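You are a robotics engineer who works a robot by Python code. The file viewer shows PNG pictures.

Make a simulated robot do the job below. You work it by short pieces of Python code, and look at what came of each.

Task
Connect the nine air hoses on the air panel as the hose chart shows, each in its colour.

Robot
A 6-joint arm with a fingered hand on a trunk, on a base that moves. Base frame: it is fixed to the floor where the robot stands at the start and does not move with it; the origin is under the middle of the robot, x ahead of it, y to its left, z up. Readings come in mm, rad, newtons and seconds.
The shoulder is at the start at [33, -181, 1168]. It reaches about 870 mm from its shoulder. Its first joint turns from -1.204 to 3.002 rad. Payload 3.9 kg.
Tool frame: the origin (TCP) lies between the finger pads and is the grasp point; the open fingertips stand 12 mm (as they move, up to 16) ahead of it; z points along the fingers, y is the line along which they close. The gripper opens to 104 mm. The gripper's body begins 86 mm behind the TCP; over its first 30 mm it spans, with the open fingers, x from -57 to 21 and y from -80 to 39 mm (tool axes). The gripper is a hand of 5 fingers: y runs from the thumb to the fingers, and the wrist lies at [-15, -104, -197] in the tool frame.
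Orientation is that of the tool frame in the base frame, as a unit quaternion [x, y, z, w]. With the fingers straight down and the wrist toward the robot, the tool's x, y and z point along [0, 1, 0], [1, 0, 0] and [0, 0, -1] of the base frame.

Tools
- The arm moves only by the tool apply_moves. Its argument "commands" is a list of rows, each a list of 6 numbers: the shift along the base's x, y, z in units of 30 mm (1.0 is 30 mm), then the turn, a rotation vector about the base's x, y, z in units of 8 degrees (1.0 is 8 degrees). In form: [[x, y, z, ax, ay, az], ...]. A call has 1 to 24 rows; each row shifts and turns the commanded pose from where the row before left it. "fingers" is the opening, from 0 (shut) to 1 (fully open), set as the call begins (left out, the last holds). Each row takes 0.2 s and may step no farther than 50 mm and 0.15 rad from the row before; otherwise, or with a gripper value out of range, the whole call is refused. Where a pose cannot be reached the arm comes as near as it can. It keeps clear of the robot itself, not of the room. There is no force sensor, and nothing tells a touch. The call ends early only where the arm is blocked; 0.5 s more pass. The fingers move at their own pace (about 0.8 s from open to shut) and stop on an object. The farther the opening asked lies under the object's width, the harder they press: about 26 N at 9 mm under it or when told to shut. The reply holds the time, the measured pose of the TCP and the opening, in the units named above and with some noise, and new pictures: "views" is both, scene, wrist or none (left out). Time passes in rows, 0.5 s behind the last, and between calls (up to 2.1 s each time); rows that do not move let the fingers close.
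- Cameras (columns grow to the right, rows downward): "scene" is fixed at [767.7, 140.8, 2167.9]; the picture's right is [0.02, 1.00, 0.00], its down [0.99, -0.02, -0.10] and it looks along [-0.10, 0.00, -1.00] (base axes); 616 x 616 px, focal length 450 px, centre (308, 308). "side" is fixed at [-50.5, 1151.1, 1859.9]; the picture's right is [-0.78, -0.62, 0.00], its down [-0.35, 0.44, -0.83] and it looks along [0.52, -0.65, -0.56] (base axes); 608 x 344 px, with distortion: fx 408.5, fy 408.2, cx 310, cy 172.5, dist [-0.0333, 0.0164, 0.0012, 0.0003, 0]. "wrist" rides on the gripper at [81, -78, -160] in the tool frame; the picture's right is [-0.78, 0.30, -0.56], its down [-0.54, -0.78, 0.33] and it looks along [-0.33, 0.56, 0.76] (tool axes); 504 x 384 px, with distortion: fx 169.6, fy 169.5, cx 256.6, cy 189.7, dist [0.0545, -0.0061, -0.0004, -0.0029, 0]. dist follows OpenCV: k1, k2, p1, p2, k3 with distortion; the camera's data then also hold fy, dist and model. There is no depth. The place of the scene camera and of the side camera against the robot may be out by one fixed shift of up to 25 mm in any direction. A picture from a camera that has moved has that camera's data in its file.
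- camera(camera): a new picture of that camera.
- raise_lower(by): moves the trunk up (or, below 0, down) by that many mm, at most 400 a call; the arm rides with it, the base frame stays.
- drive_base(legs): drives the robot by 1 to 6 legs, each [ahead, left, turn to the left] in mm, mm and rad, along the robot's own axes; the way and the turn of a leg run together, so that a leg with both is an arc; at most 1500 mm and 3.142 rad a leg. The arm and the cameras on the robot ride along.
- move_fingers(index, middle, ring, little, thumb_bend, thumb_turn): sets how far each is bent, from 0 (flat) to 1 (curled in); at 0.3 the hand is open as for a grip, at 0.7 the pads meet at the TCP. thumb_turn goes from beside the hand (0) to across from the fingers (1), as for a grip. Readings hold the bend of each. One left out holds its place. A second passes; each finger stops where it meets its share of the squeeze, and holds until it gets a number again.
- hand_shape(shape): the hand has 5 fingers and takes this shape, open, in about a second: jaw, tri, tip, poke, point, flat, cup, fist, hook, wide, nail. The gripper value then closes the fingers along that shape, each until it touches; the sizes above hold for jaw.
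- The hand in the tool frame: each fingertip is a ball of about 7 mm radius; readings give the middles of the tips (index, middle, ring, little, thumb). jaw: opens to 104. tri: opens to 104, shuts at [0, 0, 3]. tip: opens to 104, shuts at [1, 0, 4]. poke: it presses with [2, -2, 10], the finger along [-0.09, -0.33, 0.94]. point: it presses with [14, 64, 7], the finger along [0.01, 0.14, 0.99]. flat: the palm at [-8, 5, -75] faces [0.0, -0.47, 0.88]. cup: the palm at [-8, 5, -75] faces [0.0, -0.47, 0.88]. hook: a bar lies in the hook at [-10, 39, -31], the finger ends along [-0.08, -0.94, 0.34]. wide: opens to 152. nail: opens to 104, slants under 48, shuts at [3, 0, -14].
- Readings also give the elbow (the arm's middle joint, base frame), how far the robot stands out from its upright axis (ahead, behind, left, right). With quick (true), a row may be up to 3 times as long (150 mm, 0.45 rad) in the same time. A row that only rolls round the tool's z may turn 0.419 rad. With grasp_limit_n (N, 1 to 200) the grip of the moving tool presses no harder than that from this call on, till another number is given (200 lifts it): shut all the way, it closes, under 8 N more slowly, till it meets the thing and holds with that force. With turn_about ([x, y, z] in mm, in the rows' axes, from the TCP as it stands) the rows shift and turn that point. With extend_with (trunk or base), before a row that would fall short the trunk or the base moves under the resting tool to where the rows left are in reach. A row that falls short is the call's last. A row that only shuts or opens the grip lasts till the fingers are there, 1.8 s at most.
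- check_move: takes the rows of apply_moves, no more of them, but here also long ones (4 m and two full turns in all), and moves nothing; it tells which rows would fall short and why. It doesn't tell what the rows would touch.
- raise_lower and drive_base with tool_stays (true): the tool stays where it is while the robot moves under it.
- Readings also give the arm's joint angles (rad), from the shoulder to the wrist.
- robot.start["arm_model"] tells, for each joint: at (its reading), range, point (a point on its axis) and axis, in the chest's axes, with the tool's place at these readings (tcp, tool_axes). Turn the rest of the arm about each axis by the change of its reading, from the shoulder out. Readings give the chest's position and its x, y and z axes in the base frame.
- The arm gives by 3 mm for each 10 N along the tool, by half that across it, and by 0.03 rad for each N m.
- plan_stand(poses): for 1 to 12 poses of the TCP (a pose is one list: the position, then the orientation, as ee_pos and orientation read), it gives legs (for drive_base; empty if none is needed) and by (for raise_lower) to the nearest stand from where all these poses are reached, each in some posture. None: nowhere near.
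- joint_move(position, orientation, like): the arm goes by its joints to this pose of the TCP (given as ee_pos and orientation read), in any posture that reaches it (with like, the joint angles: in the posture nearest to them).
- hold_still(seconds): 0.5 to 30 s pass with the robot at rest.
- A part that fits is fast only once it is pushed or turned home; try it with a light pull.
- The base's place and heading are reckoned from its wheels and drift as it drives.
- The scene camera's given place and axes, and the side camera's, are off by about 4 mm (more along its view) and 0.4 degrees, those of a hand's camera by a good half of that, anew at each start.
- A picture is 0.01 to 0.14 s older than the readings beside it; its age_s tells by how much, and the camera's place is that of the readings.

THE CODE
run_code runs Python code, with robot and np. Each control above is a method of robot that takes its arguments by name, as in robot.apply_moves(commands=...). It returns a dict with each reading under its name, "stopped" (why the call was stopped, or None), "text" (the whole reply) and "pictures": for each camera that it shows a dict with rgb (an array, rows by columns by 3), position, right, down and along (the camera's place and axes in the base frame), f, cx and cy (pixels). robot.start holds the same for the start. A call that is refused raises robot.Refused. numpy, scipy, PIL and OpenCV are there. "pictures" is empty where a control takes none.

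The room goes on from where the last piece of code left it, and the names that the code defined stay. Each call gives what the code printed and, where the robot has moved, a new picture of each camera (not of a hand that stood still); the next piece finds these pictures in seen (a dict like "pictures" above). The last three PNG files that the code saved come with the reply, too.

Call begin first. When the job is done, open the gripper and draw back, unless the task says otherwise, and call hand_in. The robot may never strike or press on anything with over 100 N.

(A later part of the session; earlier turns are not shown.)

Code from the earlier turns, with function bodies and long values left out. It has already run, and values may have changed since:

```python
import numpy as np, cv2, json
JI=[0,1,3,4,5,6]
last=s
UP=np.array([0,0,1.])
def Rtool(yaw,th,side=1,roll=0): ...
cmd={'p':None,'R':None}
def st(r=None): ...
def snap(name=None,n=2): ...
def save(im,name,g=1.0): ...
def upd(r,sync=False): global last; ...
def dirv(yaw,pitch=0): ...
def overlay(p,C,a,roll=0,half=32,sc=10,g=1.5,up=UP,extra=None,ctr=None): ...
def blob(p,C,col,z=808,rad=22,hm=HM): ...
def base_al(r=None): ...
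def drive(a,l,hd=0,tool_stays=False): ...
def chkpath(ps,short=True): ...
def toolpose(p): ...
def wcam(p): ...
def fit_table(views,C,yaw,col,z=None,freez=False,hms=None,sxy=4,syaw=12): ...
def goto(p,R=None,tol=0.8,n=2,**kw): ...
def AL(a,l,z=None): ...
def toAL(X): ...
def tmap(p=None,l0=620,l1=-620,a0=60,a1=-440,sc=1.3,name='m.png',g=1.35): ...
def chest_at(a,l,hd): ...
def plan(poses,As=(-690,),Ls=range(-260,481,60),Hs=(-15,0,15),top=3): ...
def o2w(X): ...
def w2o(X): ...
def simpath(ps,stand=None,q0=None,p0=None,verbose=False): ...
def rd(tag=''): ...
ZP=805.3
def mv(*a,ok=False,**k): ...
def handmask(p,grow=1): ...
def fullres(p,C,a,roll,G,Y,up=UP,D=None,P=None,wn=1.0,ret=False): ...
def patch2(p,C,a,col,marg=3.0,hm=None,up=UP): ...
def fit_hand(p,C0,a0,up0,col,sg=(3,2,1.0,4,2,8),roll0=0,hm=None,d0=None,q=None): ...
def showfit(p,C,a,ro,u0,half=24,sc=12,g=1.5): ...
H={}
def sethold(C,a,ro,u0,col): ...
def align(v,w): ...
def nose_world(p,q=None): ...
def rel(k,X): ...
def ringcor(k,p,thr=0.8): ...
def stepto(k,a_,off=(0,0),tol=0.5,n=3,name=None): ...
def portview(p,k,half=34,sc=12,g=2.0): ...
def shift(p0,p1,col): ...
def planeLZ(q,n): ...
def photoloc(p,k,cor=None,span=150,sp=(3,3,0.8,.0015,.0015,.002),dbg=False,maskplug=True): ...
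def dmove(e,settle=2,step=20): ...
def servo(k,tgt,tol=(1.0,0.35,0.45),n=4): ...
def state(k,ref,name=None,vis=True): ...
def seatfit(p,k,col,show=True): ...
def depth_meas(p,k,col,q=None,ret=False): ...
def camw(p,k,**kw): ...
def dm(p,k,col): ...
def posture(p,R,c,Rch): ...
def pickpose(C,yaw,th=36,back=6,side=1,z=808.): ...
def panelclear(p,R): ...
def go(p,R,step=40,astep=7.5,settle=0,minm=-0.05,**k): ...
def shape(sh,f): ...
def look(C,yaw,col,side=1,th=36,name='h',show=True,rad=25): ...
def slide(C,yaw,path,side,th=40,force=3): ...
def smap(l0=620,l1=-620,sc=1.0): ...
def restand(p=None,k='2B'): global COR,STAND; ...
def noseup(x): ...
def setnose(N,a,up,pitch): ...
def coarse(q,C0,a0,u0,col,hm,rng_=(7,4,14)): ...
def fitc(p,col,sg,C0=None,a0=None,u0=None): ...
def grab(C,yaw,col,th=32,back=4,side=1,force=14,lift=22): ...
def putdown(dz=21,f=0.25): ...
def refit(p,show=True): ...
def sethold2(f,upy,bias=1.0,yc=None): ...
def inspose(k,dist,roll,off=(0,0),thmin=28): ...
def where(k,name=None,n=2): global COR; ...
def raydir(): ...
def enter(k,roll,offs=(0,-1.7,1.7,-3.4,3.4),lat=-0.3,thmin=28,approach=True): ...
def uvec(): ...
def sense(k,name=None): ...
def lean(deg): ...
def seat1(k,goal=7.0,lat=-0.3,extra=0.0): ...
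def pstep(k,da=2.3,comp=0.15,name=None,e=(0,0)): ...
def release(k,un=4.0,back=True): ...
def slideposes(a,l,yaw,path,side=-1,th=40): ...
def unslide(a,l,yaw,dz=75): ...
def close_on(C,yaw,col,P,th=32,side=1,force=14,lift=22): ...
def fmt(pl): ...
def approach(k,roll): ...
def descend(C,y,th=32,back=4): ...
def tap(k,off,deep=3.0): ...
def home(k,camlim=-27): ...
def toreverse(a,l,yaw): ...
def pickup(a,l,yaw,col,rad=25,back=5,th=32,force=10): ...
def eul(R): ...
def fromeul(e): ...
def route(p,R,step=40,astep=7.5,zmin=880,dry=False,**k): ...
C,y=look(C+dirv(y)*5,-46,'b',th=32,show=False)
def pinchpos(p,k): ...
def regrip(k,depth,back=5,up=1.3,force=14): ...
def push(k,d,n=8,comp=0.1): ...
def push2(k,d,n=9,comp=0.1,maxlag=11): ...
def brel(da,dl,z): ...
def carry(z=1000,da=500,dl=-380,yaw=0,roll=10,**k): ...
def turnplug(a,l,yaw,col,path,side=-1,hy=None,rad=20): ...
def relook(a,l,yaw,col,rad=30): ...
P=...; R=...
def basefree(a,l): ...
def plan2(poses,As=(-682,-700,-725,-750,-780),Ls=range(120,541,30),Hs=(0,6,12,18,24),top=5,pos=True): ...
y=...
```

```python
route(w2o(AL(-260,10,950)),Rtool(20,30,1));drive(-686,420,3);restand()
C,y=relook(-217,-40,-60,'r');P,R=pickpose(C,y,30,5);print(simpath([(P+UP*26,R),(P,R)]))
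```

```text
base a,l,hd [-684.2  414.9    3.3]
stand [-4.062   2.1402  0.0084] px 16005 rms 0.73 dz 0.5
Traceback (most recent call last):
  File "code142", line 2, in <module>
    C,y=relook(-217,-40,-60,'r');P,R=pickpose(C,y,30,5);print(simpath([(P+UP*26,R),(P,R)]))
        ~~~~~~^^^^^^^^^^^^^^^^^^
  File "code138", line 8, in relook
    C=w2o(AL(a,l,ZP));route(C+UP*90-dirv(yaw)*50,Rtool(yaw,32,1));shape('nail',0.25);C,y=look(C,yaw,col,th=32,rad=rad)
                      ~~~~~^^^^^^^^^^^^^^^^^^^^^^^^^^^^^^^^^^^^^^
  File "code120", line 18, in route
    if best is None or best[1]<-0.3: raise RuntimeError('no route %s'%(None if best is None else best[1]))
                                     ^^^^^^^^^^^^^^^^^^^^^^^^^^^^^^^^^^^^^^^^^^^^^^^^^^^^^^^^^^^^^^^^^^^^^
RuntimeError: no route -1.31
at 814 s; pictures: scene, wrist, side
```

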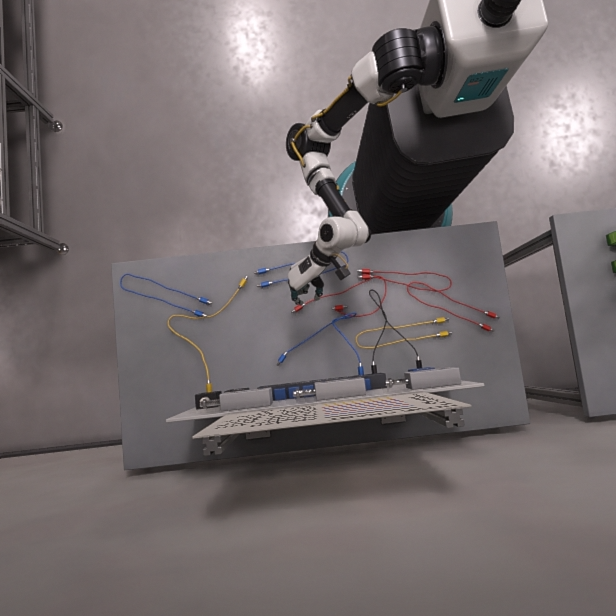

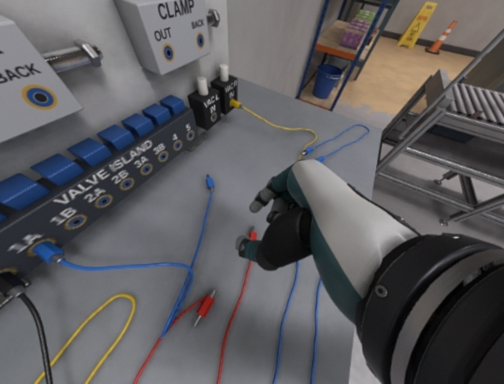

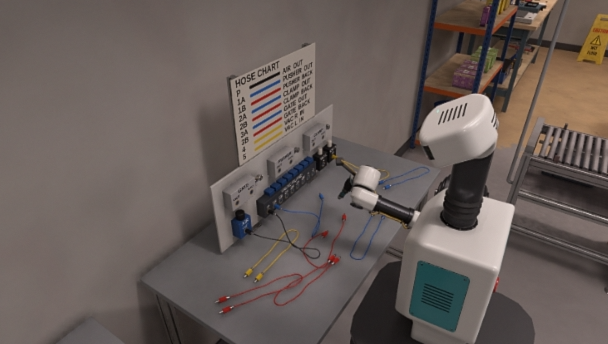

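```python
def fitplug(p,C,yaw,col,rad=25,show=True):
    w=wcam(p);hm=handmask(p);b=blob(w,C,col,z=ZP+2,hm=hm,rad=rad)
    if b is None:
        save(overlay(w,C,dirv(yaw),0,half=60,sc=5),'h.png');raise RuntimeError('no blob')
    best=None
    for y0 in (yaw,yaw-18,yaw+18):
        f=fit_table([w],b,y0,col,hms=[hm])
        if best is None or f[3]<best[3]: best=f
        if abs(f[1]-y0)<8 and y0==yaw: break
    C,y,ro,e=best
    C2,a,ro2,x,cost=fit_hand(p,C,dirv(y),UP,col,sg=(2,2,0.05,4,0.3,4),q=w,hm=hm,d0=np.zeros(6));y2=np.degrees(np.arctan2(a[1],a[0]));y2=y+((y2-y+180)%360-180)
    print('plug',toAL(o2w(C2)).round(1),'yaw',round(y,1),round(y2,1),'e',round(e,2),round(cost))
    if show: save(overlay(w,C2,a,ro2,half=45,sc=4),'h.png')
    return C2,y2
def relook(a,l,yaw,col,rad=30,dz=42):
    C=w2o(AL(a,l,ZP));shape('nail',0.25)
    for bk,dy in ((45,0),(35,0),(35,8),(35,16),(35,-8),(30,25),(35,-16)):
        R=Rtool(yaw+dy,30,1);P=C+UP*dz-dirv(yaw+dy)*bk
        try: m,_=route(P+UP*20,R,dry=True)
        except RuntimeError: continue
        if m>0.1: break
    route(P+UP*20,R);go(P,R,settle=2);return fitplug(snap('h'),C,yaw,col,rad)
C,y=relook(-217,-40,-60,'r');P,R=pickpose(C,y,30,5);print(simpath([(P+UP*26,R),(P,R)]));st()
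```

```text
plug [-217.8  -41.6  805.3] yaw -60.3 -59.2 e 1.12 165
([0.53, 0.5], array([ 0.57,  0.2 ,  0.  ,  0.79, -0.54, -1.73,  2.8 ]))
t 823.0 pos [591.5, 141.6, 846.9] w 27.0 q [0.318, 0.185, 0.0, 1.374, -0.628, -1.854, 2.468] base [106.6, 527.9, 0.149] trunk [-372.0, 85.0]
at 823 s; pictures: scene, wrist, side, h.png
```

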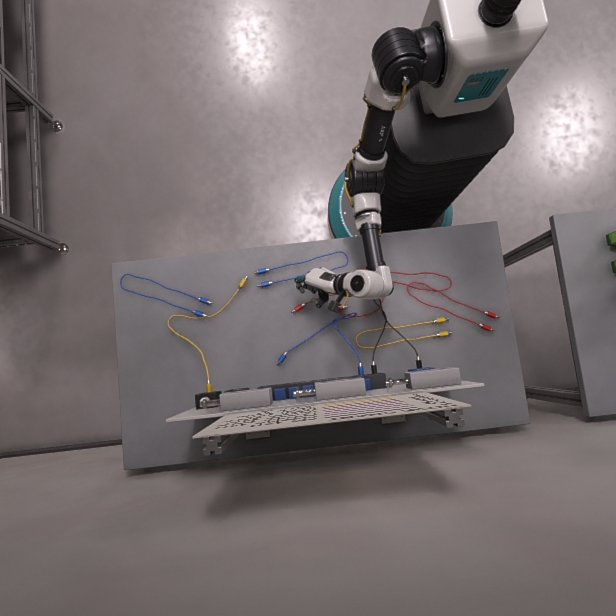

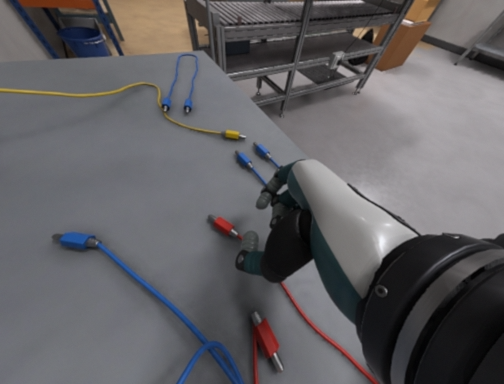

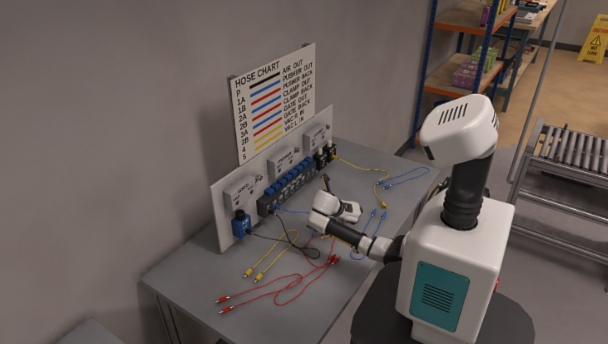

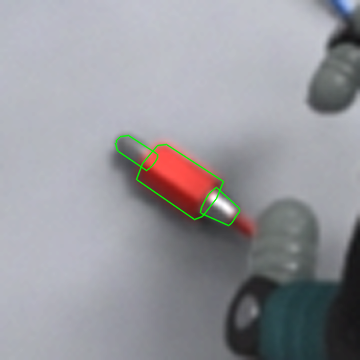

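```python
def take(C,y,col,th=30,back=4.5,hy=None,force=14):
    P,R=pickpose(C,y if hy is None else hy,th,back);go(P+UP*26,R);goto(P+UP*9,R,n=2);p=snap('d1')
    t,Rm=toolpose(p);H.update(C0=Rm.T@(C-t),a0=Rm.T@dirv(y),u=Rm.T@UP);f=fitc(p,col,(4,3,0.05,8,0.3,4));Cn=t+Rm@f[0];e=Cn-C;e[2]=0
    print('at 9 mm: moved',e.round(1),'yaw',round(f[3][3],1))
    if np.linalg.norm(e)<6: C=C+e;P=P+e;y=y+np.clip(f[3][3],-5,5)*0.5
    mv(P+UP*3,settle=1,quiet=True);close_on(C,y,col,P+UP*1.8,th=th,force=force)
    if last['width']>9: mv(fingers=0,settle=6,quiet=True,grasp_limit_n=18);w=last['width'];mv(fingers=0,settle=2,quiet=True,grasp_limit_n=force);print('  squeezed',w,last['width'])
take(C,y,'r')
```

```text
at 9 mm: moved [-0.8 -0.7  0. ] yaw -0.7
touch z 808.9 back 5.9 lateral -0.6 yaw -0.9
widths 11.7 11.6 8.4
  open [ 0.28 -0.62 -1.43  0.7   2.08 -2.14] 340 held [ 0.1   2.    1.02  3.17  1.43 -9.72] 258 nose up -0.5 1.7
  hold: nose [29.   -2.87  2.74] up 2.2 pitch -0.7 yaw 2.2 lever 31.9
at 831 s; pictures: scene, wrist, side, a.png
```

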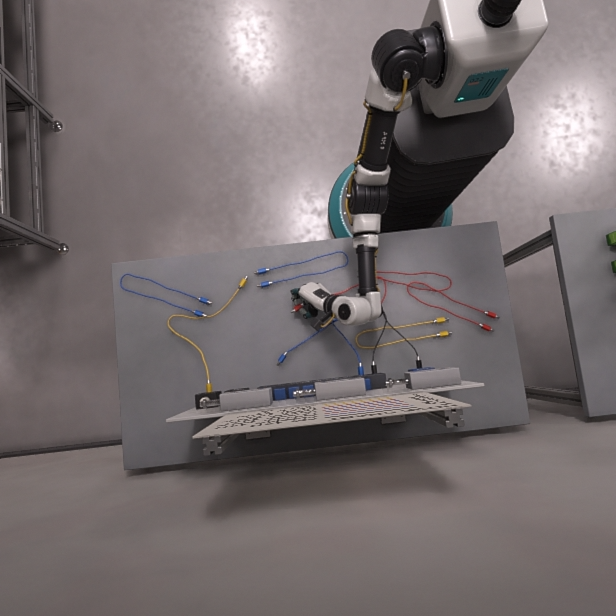

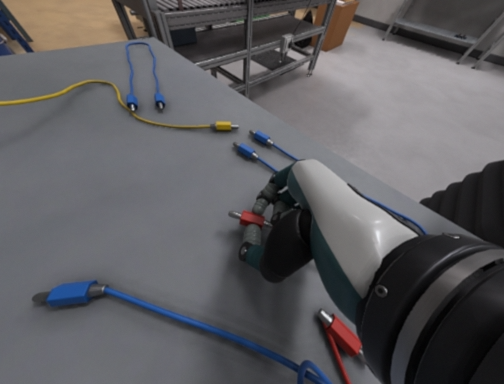

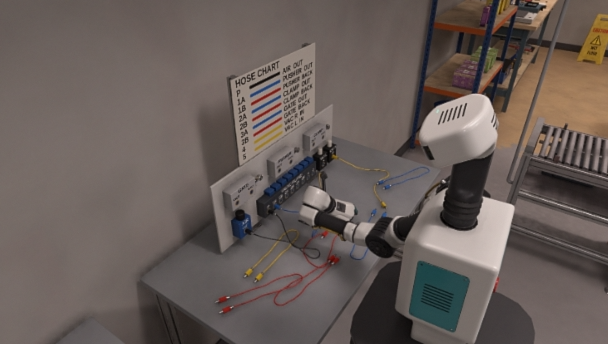

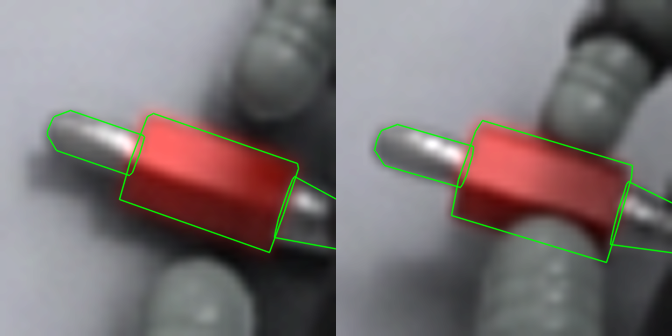

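```python
ps=[(cmd['p']+UP*25,cmd['R']),(w2o(AL(-215,-20,900)),Rtool(-30,32,1)),(w2o(AL(-210,20,1020)),Rtool(0,50,1)),(w2o(AL(-210,40,1160)),Rtool(5,75,1)),(w2o(AL(-210,40,1300)),Rtool(5,90,1)),(w2o(AL(-210,40,1420)),Rtool(5,100,1))]
print(simpath(ps,verbose=True)[0]);print(chkpath(ps)[:200])
```

```text
[ 0.55  0.22  1.   -0.55 -1.88  2.7 ]
[ 0.3   0.24  1.54 -0.61 -1.77  2.22]
[ 0.06  0.37  2.11 -0.46 -1.53  2.  ]
[ 0.06  0.49  2.33 -0.48 -1.4   2.21]
[ 0.37  0.53  2.38 -0.44 -1.47  2.17]
[ 0.76  0.43  2.3  -0.43 -1.51  1.99]
[0.41, 0.48, 1.04, 0.4, 0.23, 0.27]
every row is in reach
at 831 s; pictures: scene, wrist, side
```

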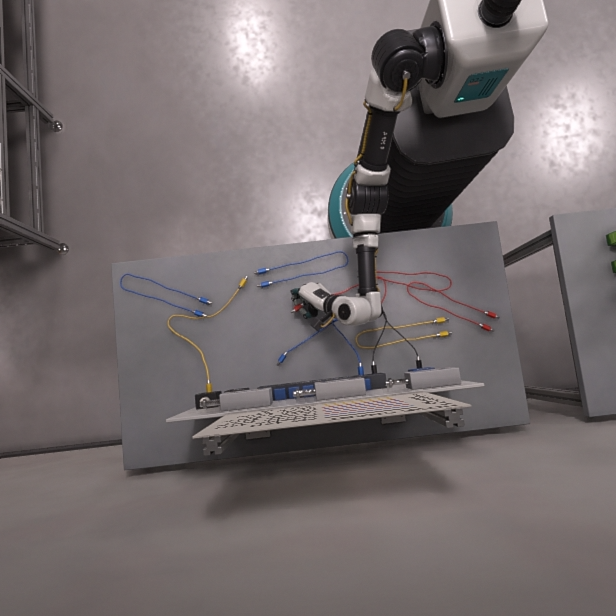

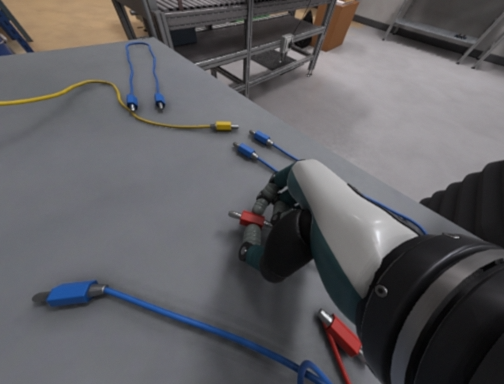

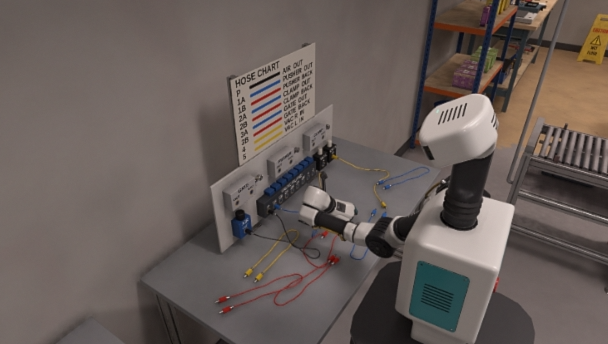

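```python
def sidecrop(box=(200,110,440,320),sc=3,n=1):
    im=np.mean([robot.camera(camera='side')['pictures']['side']['rgb'] for _ in range(n)],0)
    return cv2.resize(im[box[1]:box[3],box[0]:box[2]],None,fx=sc,fy=sc,interpolation=cv2.INTER_CUBIC)
ims=[]
for i,(p_,R_) in enumerate(ps[:5]):
    go(p_,R_,step=22,astep=5,settle=1 if i>=3 else 0)
    if i>=3: ims.append(sidecrop((230,100,420,320),2.6))
    if last['width']<4: break
rd();save(np.hstack(ims),'s.png',1.4)
```

```text
t 839.9 w 8.3 pos [617.2, 197.5, 1299.2] [4.0, 11.7, -13.3] [1.8, -14.1, -15.1]
at 840 s; pictures: scene, wrist, side, s.png
```

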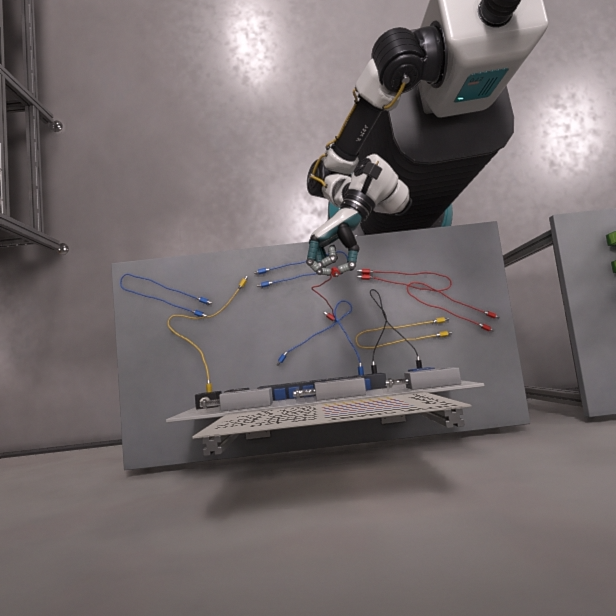

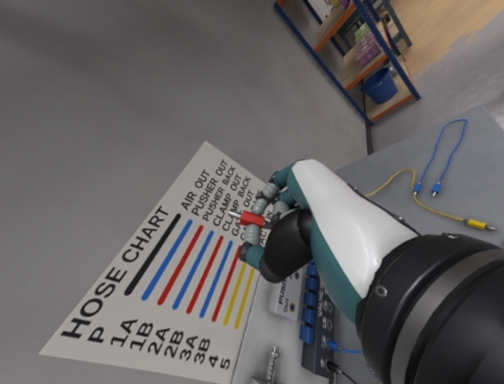

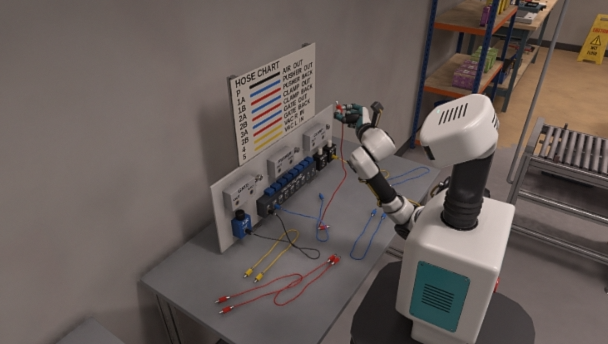

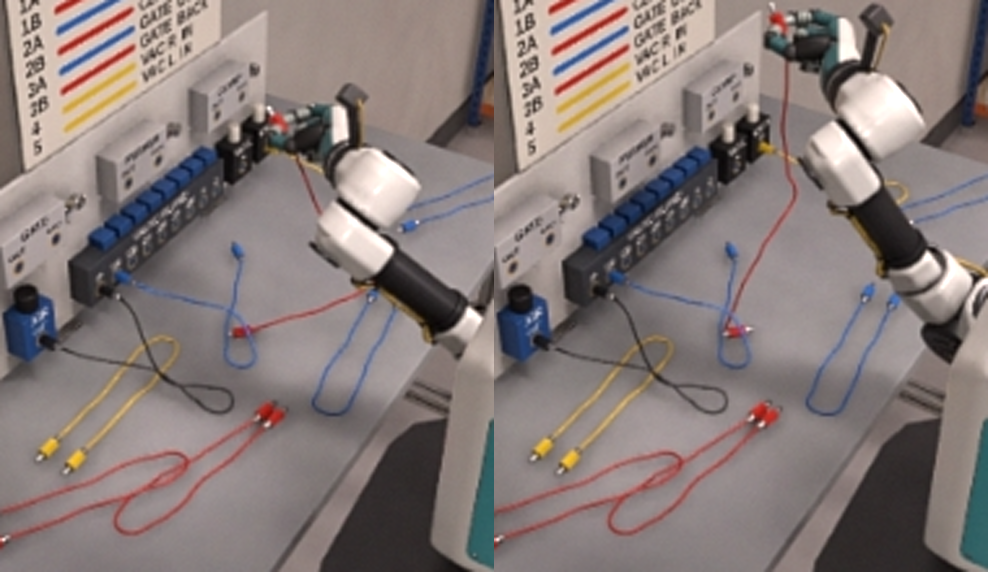

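```python
ims=[]
for z in (1345,1400):
    go(w2o(AL(-215,30,z)),Rtool(5,95,1),step=15,astep=4,settle=3);ims.append(sidecrop((270,150,370,270),5,2))
rd();save(np.hstack(ims),'s.png',1.4)
```

```text
t 844.0 w 8.3 pos [614.5, 187.9, 1398.5] [4.0, 11.7, -13.3] [1.8, -14.1, -15.1]
at 844 s; pictures: scene, wrist, side, s.png
```

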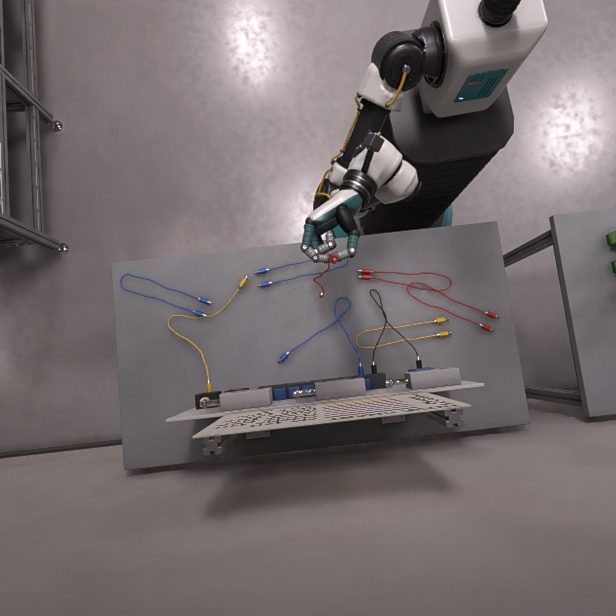

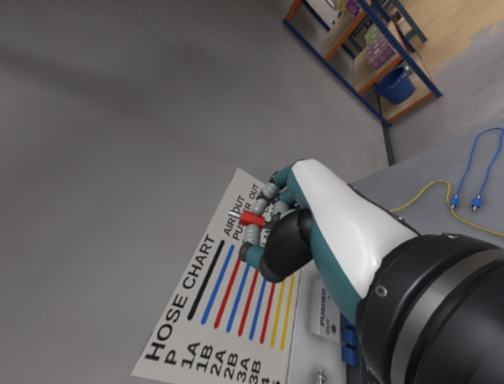

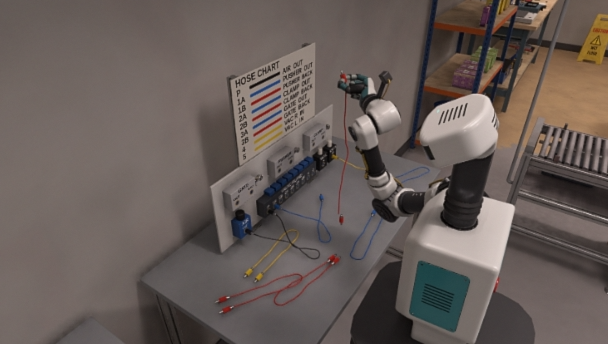

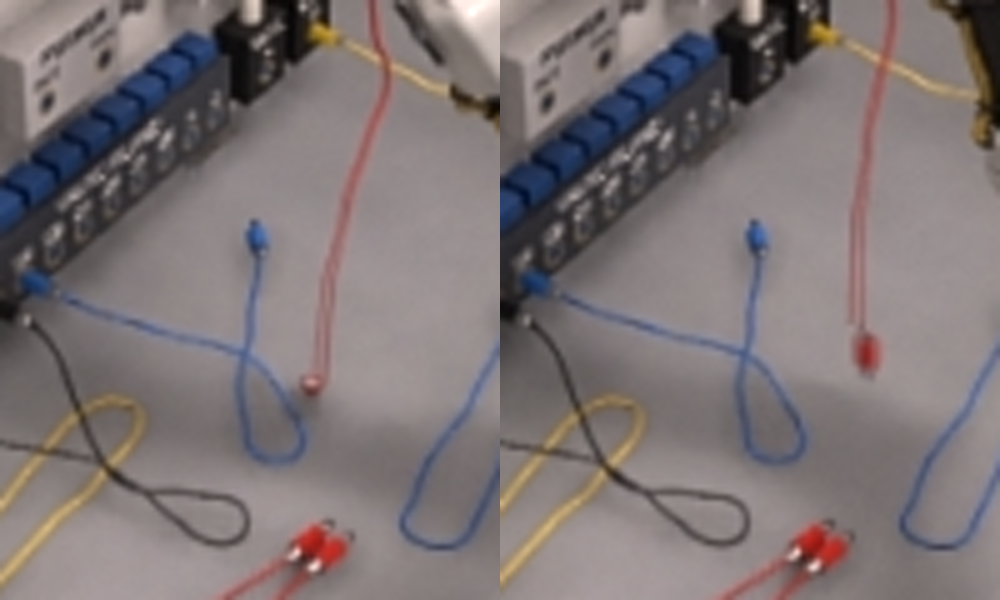

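```python
stand=(-705,190,0);a0,l0,h0=base_al()
lay=[(AL(-245,-30,1400),Rtool(15,95,1)),(AL(-245,-50,1345),Rtool(20,92,1)),(AL(-245,-170,1290),Rtool(40,85,1)),(AL(-235,-270,1180),Rtool(55,70,1)),(AL(-215,-290,1050),Rtool(60,55,1)),(AL(-195,-220,940),Rtool(75,40,1)),(AL(-190,-110,860),Rtool(85,30,1)),pickpose(AL(-188,-90),85,30,5)]
for stand in [(-705,190,0),(-740,170,0),(-770,150,0)]:
    print(stand,simpath(lay,stand=stand,q0=last['joint angles'])[0])
```

```text
(-705, 190, 0) [-1.48, -1.27, -2.09, -2.82, -2.05, -1.37, -1.35, -1.2]
(-740, 170, 0) [-1.63, -1.42, -1.47, -2.07, -1.56, -3.58, -3.92, -3.22]
(-770, 150, 0) [-1.78, -1.57, -0.13, -1.45, -2.67, -4.0, -2.52, -3.65]
at 844 s; pictures: none, as the robot has not moved
```

```python
lay=[(AL(-240,-40,1400),Rtool(5,95,1)),(AL(-240,-55,1345),Rtool(5,92,1)),(AL(-240,-170,1290),Rtool(5,85,1)),(AL(-230,-260,1180),Rtool(5,70,1)),(AL(-210,-270,1050),Rtool(15,55,1)),(AL(-195,-200,940),Rtool(35,38,1)),(AL(-190,-110,860),Rtool(65,30,1)),pickpose(AL(-188,-90),70,30,5)]
for stand in [(-705,300,0),(-740,300,0),(-740,260,0),(-770,280,0),(-740,300,-8),(-740,260,-8),(-740,340,-8),(-740,340,-15)]:
    print(stand,simpath(lay,stand=stand,q0=last['joint angles'])[0])
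simpath(lay,stand=(-740,300,0),q0=last['joint angles'],verbose=True)
```

```text
(-705, 300, 0) [0.4, 0.28, -1.4, -1.8, -1.75, -1.08, 1.38, 2.16]
(-740, 300, 0) [0.52, 0.69, 0.08, -1.3, -1.23, 0.88, 1.78, 2.38]
(-740, 260, 0) [0.37, 0.61, 0.65, -1.11, -1.06, 1.19, 2.07, 2.66]
(-770, 280, 0) [0.64, 1.05, 1.03, 0.82, 0.89, 1.51, 2.18, 2.44]
(-740, 300, -8) [0.2, 0.41, 1.02, 1.36, 1.8, 2.11, 2.63, 2.33]
(-740, 260, -8) [-1.06, -0.98, 0.24, 1.18, 1.83, 2.39, 2.91, 2.61]
(-740, 340, -8) [0.56, 1.06, 1.1, 1.47, 1.52, 1.91, 2.4, 1.94]
(-740, 340, -15) [0.16, 0.35, 1.4, 1.91, 2.49, 2.62, 2.19, 1.42]
[ 0.85  0.03  2.2  -0.63 -1.42  1.71]
[ 0.67  0.13  2.24 -0.58 -1.39  1.81]
[ 0.11  1.23  2.2  -0.08 -1.29  2.79]
[-0.09  1.33  1.93  0.04 -1.09  2.79]
[-0.02  1.07  1.72  0.19 -0.85  2.21]
[ 0.16  0.75  1.61  0.38 -0.93  1.41]
[ 0.24  0.59  1.5   0.67 -0.93  0.64]
[ 0.28  0.49  1.3   0.74 -0.83  0.39]
at 844 s; pictures: none, as the robot has not moved
```

```python
go(cmd['p']+UP*30,cmd['R'],step=15);drive(-745,335,-8)
layo=[(w2o(p_),R_) for p_,R_ in lay];print(simpath(layo)[0])
go(layo[0][0]+UP*20,layo[0][1],step=15,astep=4);upd(robot.hold_still(seconds=4));ims=[sidecrop((260,100,420,290),2.4)]
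for i in (1,2,3):
    go(*layo[i],step=15,astep=4,settle=1);ims.append(sidecrop((260,100,420,290),2.4))
save(np.hstack(ims),'s.png',1.4);rd()
```

```text
base a,l,hd [-748.9  333.9   -8.2]
[0.66, 1.16, 1.19, 1.61, 1.65, 2.0, 2.48, 1.83]
 t 865.9 w 8.8 pos [620.2, -102.9, 1179.6] [3.4, 10.2, -13.1] [2.3, -14.6, -15.5]
at 866 s; pictures: scene, wrist, side, s.png
```

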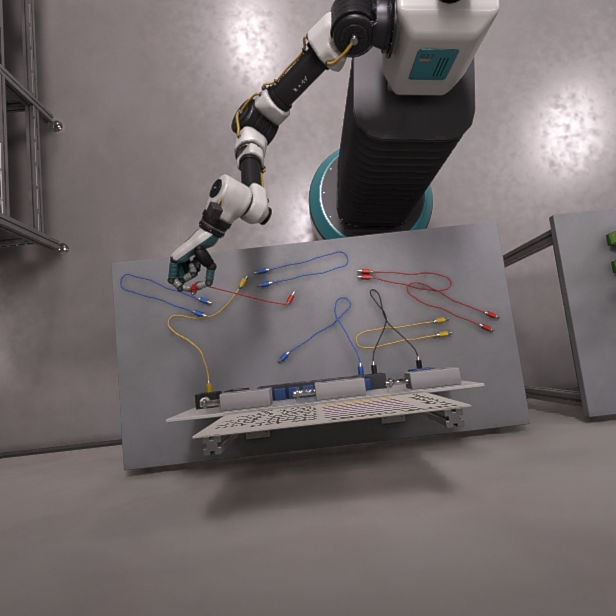

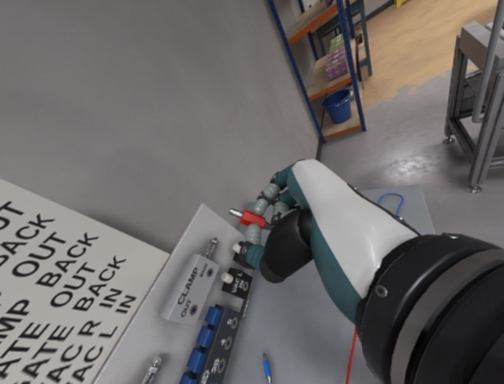

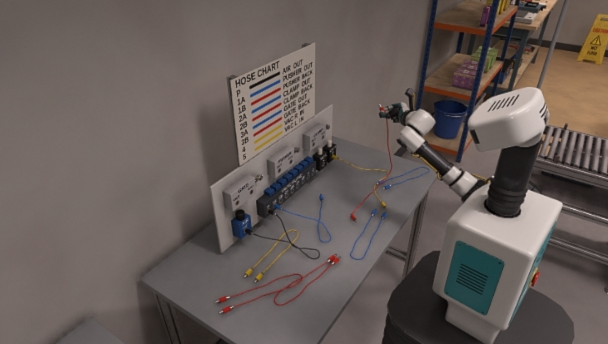

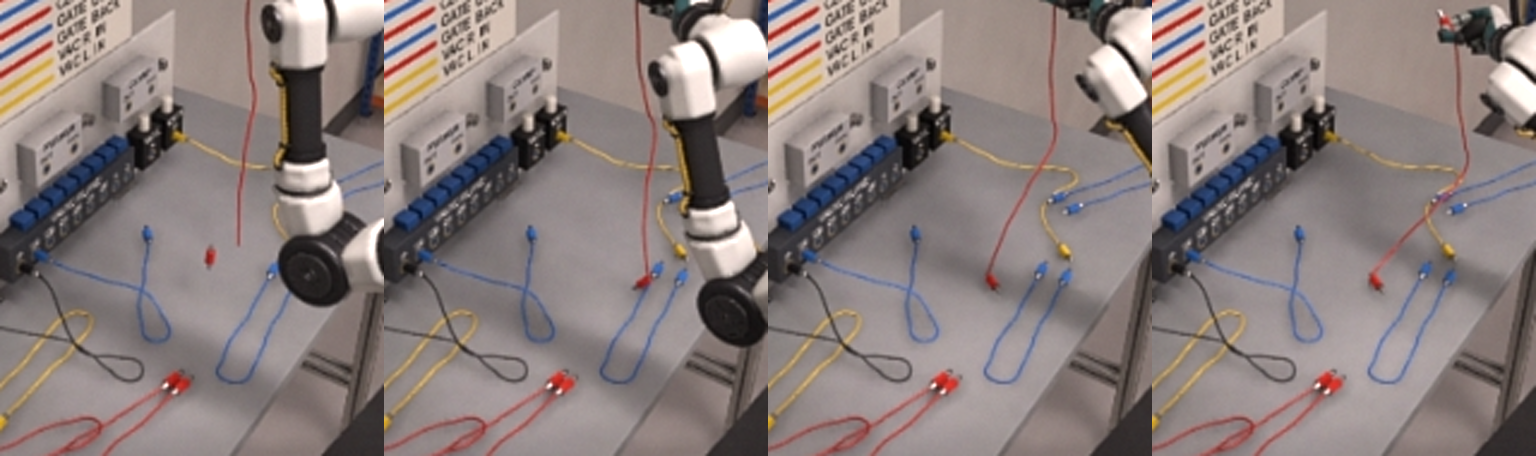

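```python
ps=[(w2o(AL(-235,l,1170)),Rtool(5,70,1)) for l in (-360,-420,-460)];print(simpath(ps)[0]);ims=[]
for x in ps[:2]:
    go(*x,step=12,settle=2);ims.append(tmap(l0=100,l1=-300,a0=-120,a1=-380,sc=1.3,name=None))
save(np.hstack(ims),'m.png')
```

```text
[1.22, 1.22, 1.28]
at 870 s; pictures: scene, wrist, side, m.png
```

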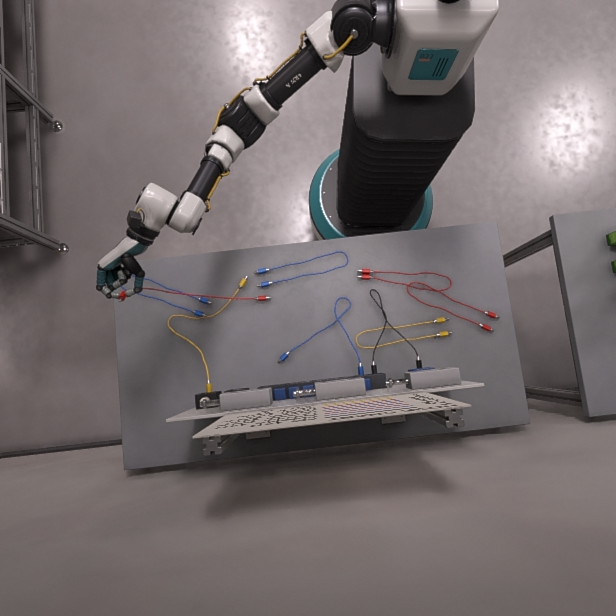

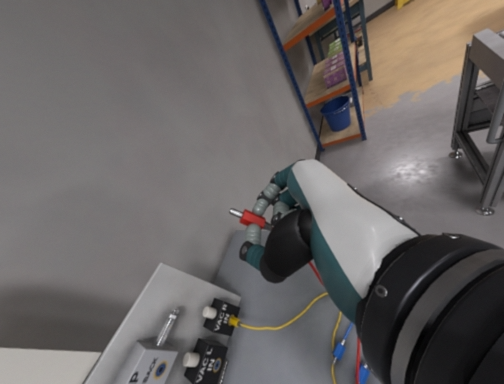

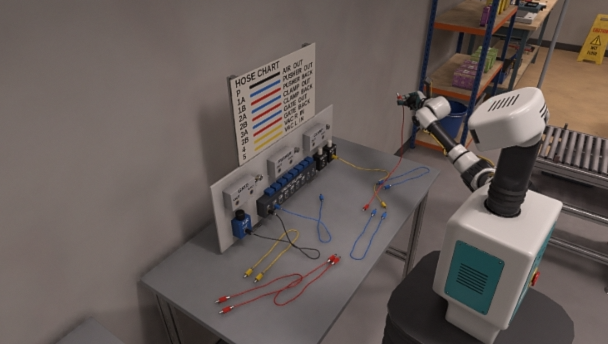

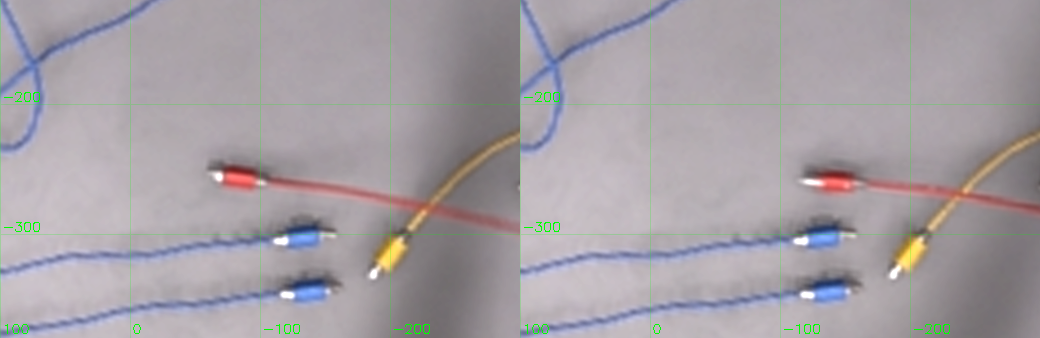

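```python
ps=[(w2o(AL(-215,-260,1290)),Rtool(5,85,1)),(w2o(AL(-195,-130,1385)),Rtool(5,95,1)),(w2o(AL(-190,-25,1410)),Rtool(5,95,1)),(w2o(AL(-190,-35,1345)),Rtool(5,92,1)),(w2o(AL(-190,-170,1280)),Rtool(5,85,1)),(w2o(AL(-185,-300,1170)),Rtool(5,70,1))]
print(simpath(ps)[0])
for i,x in enumerate(ps):
    go(*x,step=10,astep=3)
    if i==2: upd(robot.hold_still(seconds=6))
upd(robot.hold_still(seconds=1));tmap(l0=200,l1=-400,a0=0,a1=-400,sc=1.3)
```

```text
[1.17, 2.0, 0.8, 0.91, 1.79, 1.99]
at 898 s; pictures: scene, wrist, side, m.png
```

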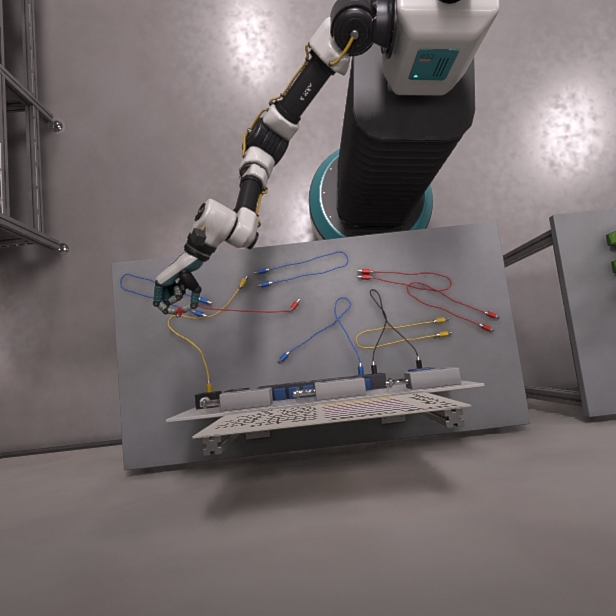

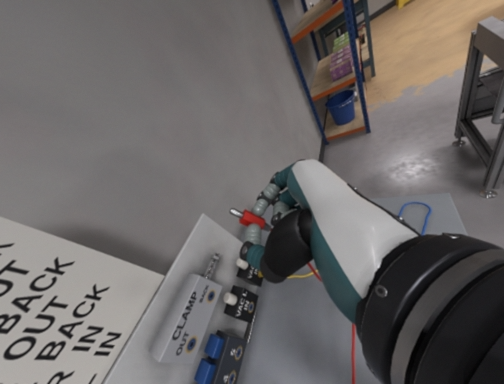

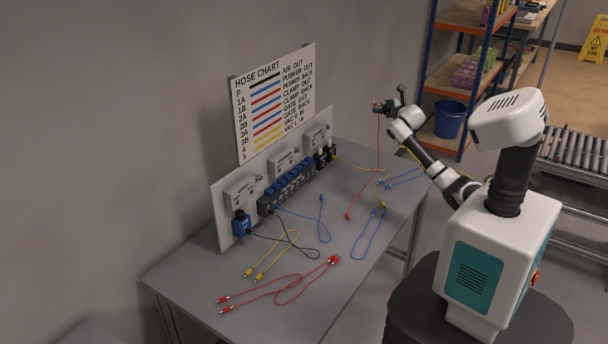

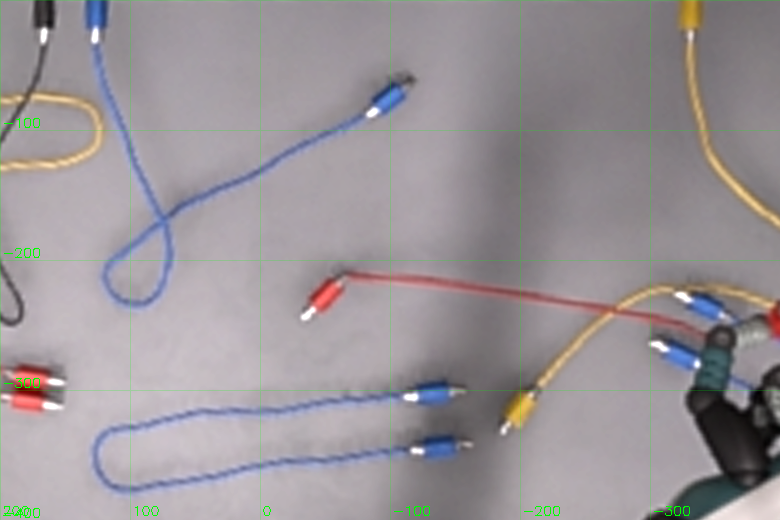

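```python
go(w2o(AL(-180,-348,1170)),Rtool(5,70,1),step=10,settle=2);im1=tmap(l0=100,l1=-400,a0=0,a1=-380,sc=1.1,name=None)
ps=[(w2o(AL(-170,-335,1050)),Rtool(15,55,1)),(w2o(AL(-155,-270,940)),Rtool(35,38,1)),(w2o(AL(-150,-215,860)),Rtool(55,30,1))]
P,R=pickpose(w2o(AL(-148,-205)),60,30,6);print(simpath(ps+[(P,R)])[0])
for x in ps: go(*x,step=15,astep=4)
upd(robot.hold_still(seconds=0.5));save(np.hstack([im1,tmap(l0=100,l1=-500,a0=0,a1=-380,sc=1.1,name=None)]),'m.png')
```

```text
[1.89, 1.42, -1.01, -1.53]
Traceback (most recent call last):
  File "code153", line 4, in <module>
    for x in ps: go(*x,step=15,astep=4)
                 ~~^^^^^^^^^^^^^^^^^^^^
  File "code77", line 6, in go
    if 'every row' not in t or ms[0]<-0.6: raise RuntimeError('path margin %s q %s %s'%(ms,q[JI],t[:110]))
                                           ^^^^^^^^^^^^^^^^^^^^^^^^^^^^^^^^^^^^^^^^^^^^^^^^^^^^^^^^^^^^^^^
RuntimeError: path margin [-1.01] q [ 1.04  0.45  0.31  0.75 -0.7   0.03] would fall short: row 1 (row 1: the arm is stretched; short by 4.0 mm and 0.017 rad; the last pose is in reach
at 905 s; pictures: scene, wrist, side
```

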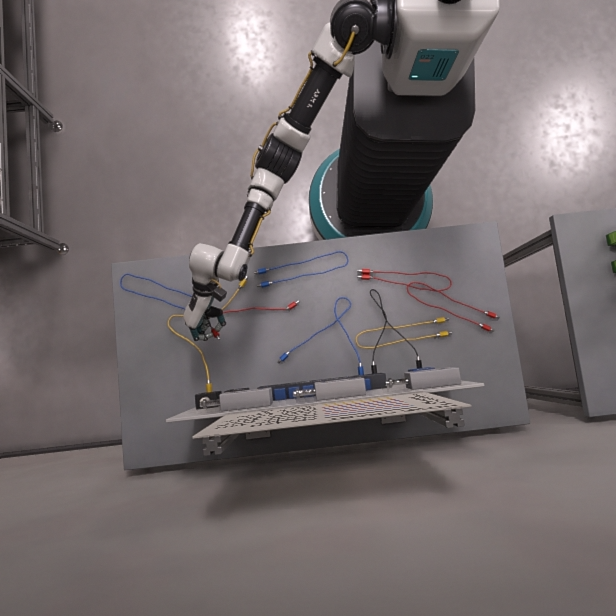

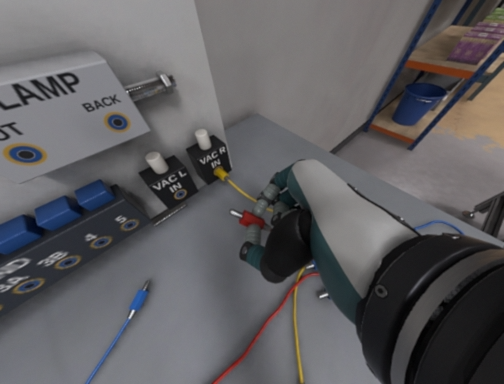

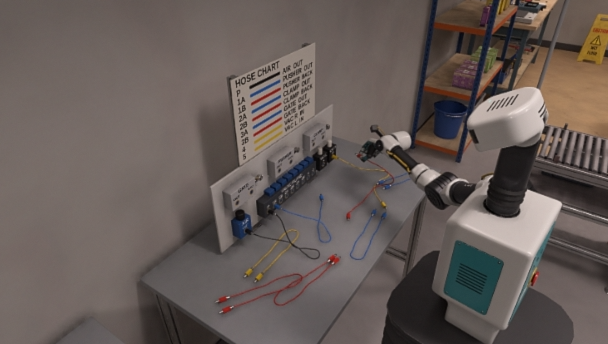

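```python
drive(-705,230,-3,tool_stays=True);restand();st()
P,R=pickpose(w2o(AL(-148,-200)),65,30,6);ps=[(P+UP*55,R),(P,R)];print(simpath(ps)[0])
go(*ps[0],step=15,astep=4);go(P+UP*12,R,step=12,settle=1);goto(P+UP*2,R,n=1);mv(fingers=0.25,settle=4,quiet=True);mv(P+UP*45,step=15,quiet=True)
route(w2o(AL(-190,-190,960)),Rtool(5,30,1,5));smap(300,-550,1.1)
```

```text
base a,l,hd [-702.1  230.7   -3.3]
stand [-3.0721  4.5738  0.0102] px 17306 rms 0.86 dz 1.1
t 908.6 pos [696.2, -109.9, 940.8] w 7.7 q [0.253, 0.66, 0.0, 1.593, 0.354, -0.981, 1.304] base [105.8, 343.0, 0.034] trunk [-372.0, 85.0]
[2.09, 2.39]
at 920 s; pictures: scene, wrist, side, m.png
```

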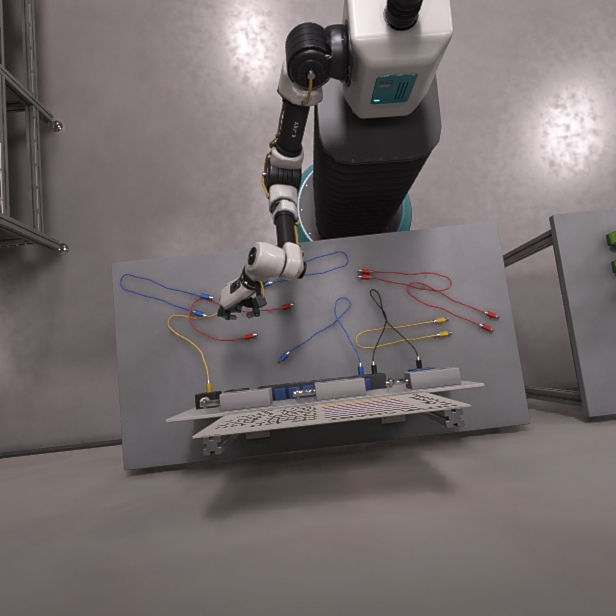

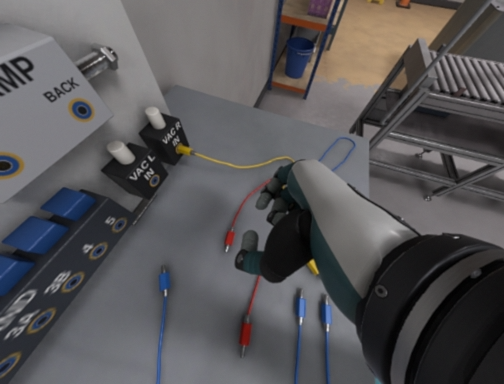

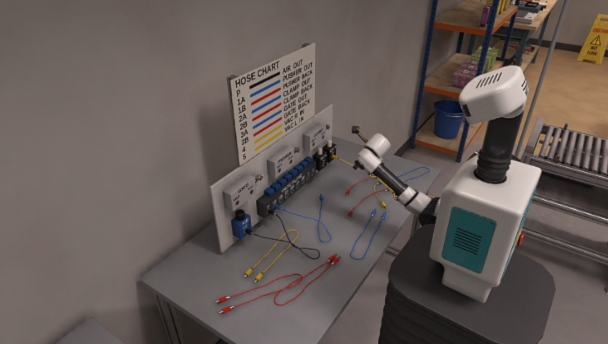

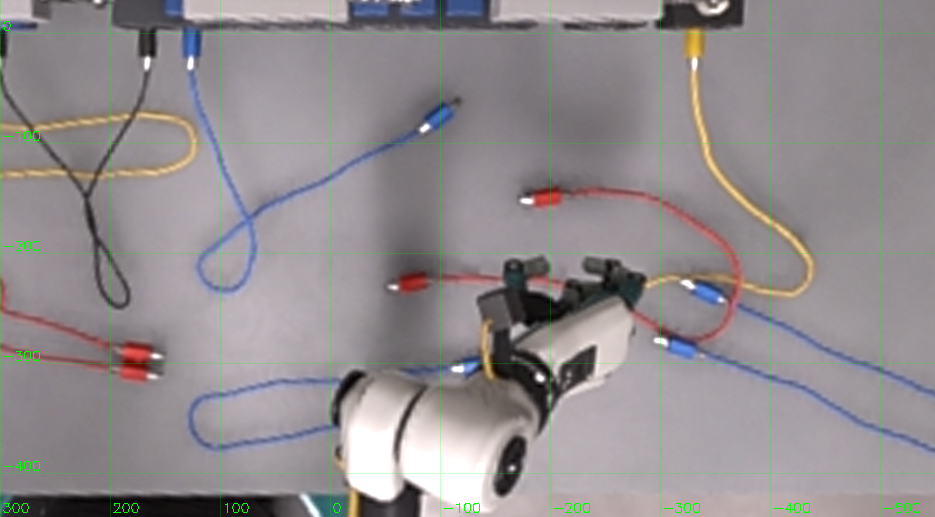

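```python
C,y=fitplug(snap('h',3),w2o(AL(-76,-99,ZP)),-47,'b',show=False)
PTS=[([-15,-104,-197],55),([81,-78,-160],22),([5,55,-42],10),([5,-42,-25],10),([-50,30,-45],12),([-15,-65,-150],38)]
for yy in (y,y+10):
    P,R=pickpose(o2w(C),yy,30,5);print(round(yy),round(panelclear(P,R)),[(tuple(toAL(P+R@np.array(x)).round()),r_) for x,r_ in PTS[:2]])
    for x in plan2([(P,R),(P+UP*26,R)],As=(-682,),Ls=range(150,481,30),Hs=(0,6,12,18,24),top=3): print('  ',x)
for roll in (22,10):
    print(roll)
    for x in plan2([tuple((o2w(a_),b_)) for a_,b_ in [inspose('PO',d,roll) for d in (90,-10)]],As=(-682,-720,-760),Ls=range(240,481,40),Hs=(0,6,12,18),top=3): print('  ',x)
```

```text
plug [ -77.1 -100.2  805.3] yaw -47.6 -48.1 e 0.81 41
-48 -2 [((np.float64(-60.0), np.float64(51.0), np.float64(957.0)), 55), ((np.float64(-20.0), np.float64(-46.0), np.float64(973.0)), 22)]
   (0.22, 0.4, -682, 300, 24, array([ 0.64,  0.44,  0.56, -0.36, -1.6 ,  2.83]))
   (0.17, 0.37, -682, 330, 24, array([ 0.66,  0.48,  0.48, -0.35, -1.54,  2.81]))
   (0.16, 0.33, -682, 270, 24, array([ 0.63,  0.39,  0.61, -0.38, -1.66,  2.85]))
-38 9 [((np.float64(-87.0), np.float64(52.0), np.float64(957.0)), 55), ((np.float64(-31.0), np.float64(-37.0), np.float64(973.0)), 22)]
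   (0.73, 0.95, -682, 360, 24, array([ 0.48,  0.55,  0.71, -0.29, -1.49,  2.66]))
   (0.71, 0.87, -682, 300, 18, array([ 0.62,  0.34,  0.65, -0.49, -1.52,  2.68]))
   (0.69, 0.83, -682, 270, 18, array([ 0.62,  0.29,  0.68, -0.52, -1.57,  2.7 ]))
22
   (0.96, 1.14, -720, 480, 0, array([ 0.67,  0.33,  1.48,  0.  , -1.7 ,  1.74]))
   (0.95, 1.22, -760, 480, 12, array([ 0.55,  0.65,  1.5 ,  0.24, -1.66,  1.93]))
   (0.88, 1.12, -720, 480, 12, array([ 0.37,  0.78,  1.71,  0.38, -1.7 ,  2.07]))
10
   (1.1, 1.22, -720, 360, 0, array([ 0.64, -0.06,  1.51, -0.58, -1.66,  1.67]))
   (1.07, 1.28, -720, 400, 0, array([ 0.64,  0.04,  1.51, -0.47, -1.66,  1.66]))
   (1.04, 1.34, -720, 440, 0, array([ 0.65,  0.14,  1.49, -0.37, -1.65,  1.66]))
at 920 s; pictures: none, as the robot has not moved
```

```python
go(w2o(AL(-230,-230,980)),Rtool(-5,30,1,5));drive(-686,300,20);restand();st()
C,y=relook(-77,-100,-42,'b');P,R=pickpose(C,-42,30,4.5);print(simpath([(P+UP*26,R),(P,R)]),panelclear(o2w(P),R))
```

```text
base a,l,hd [-684.5  299.2   20.4]
stand [-0.5148  3.692   0.0184] px 2230 rms 1.22 dz -1.2
t 923.3 pos [753.2, 232.0, 977.5] w 26.5 q [0.326, 0.375, 0.0, 1.833, -0.257, -1.735, 1.761] base [117.1, 412.8, 0.447] trunk [-372.0, 85.0]
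plug [ -73.8 -103.2  805.3] yaw -48.3 -46.6 e 0.86 121
([0.87, 0.53], array([ 0.68,  0.38,  0.  ,  0.53, -0.46, -1.52,  2.75])) 0.8666564947595106
at 929 s; pictures: scene, wrist, side, h.png
```

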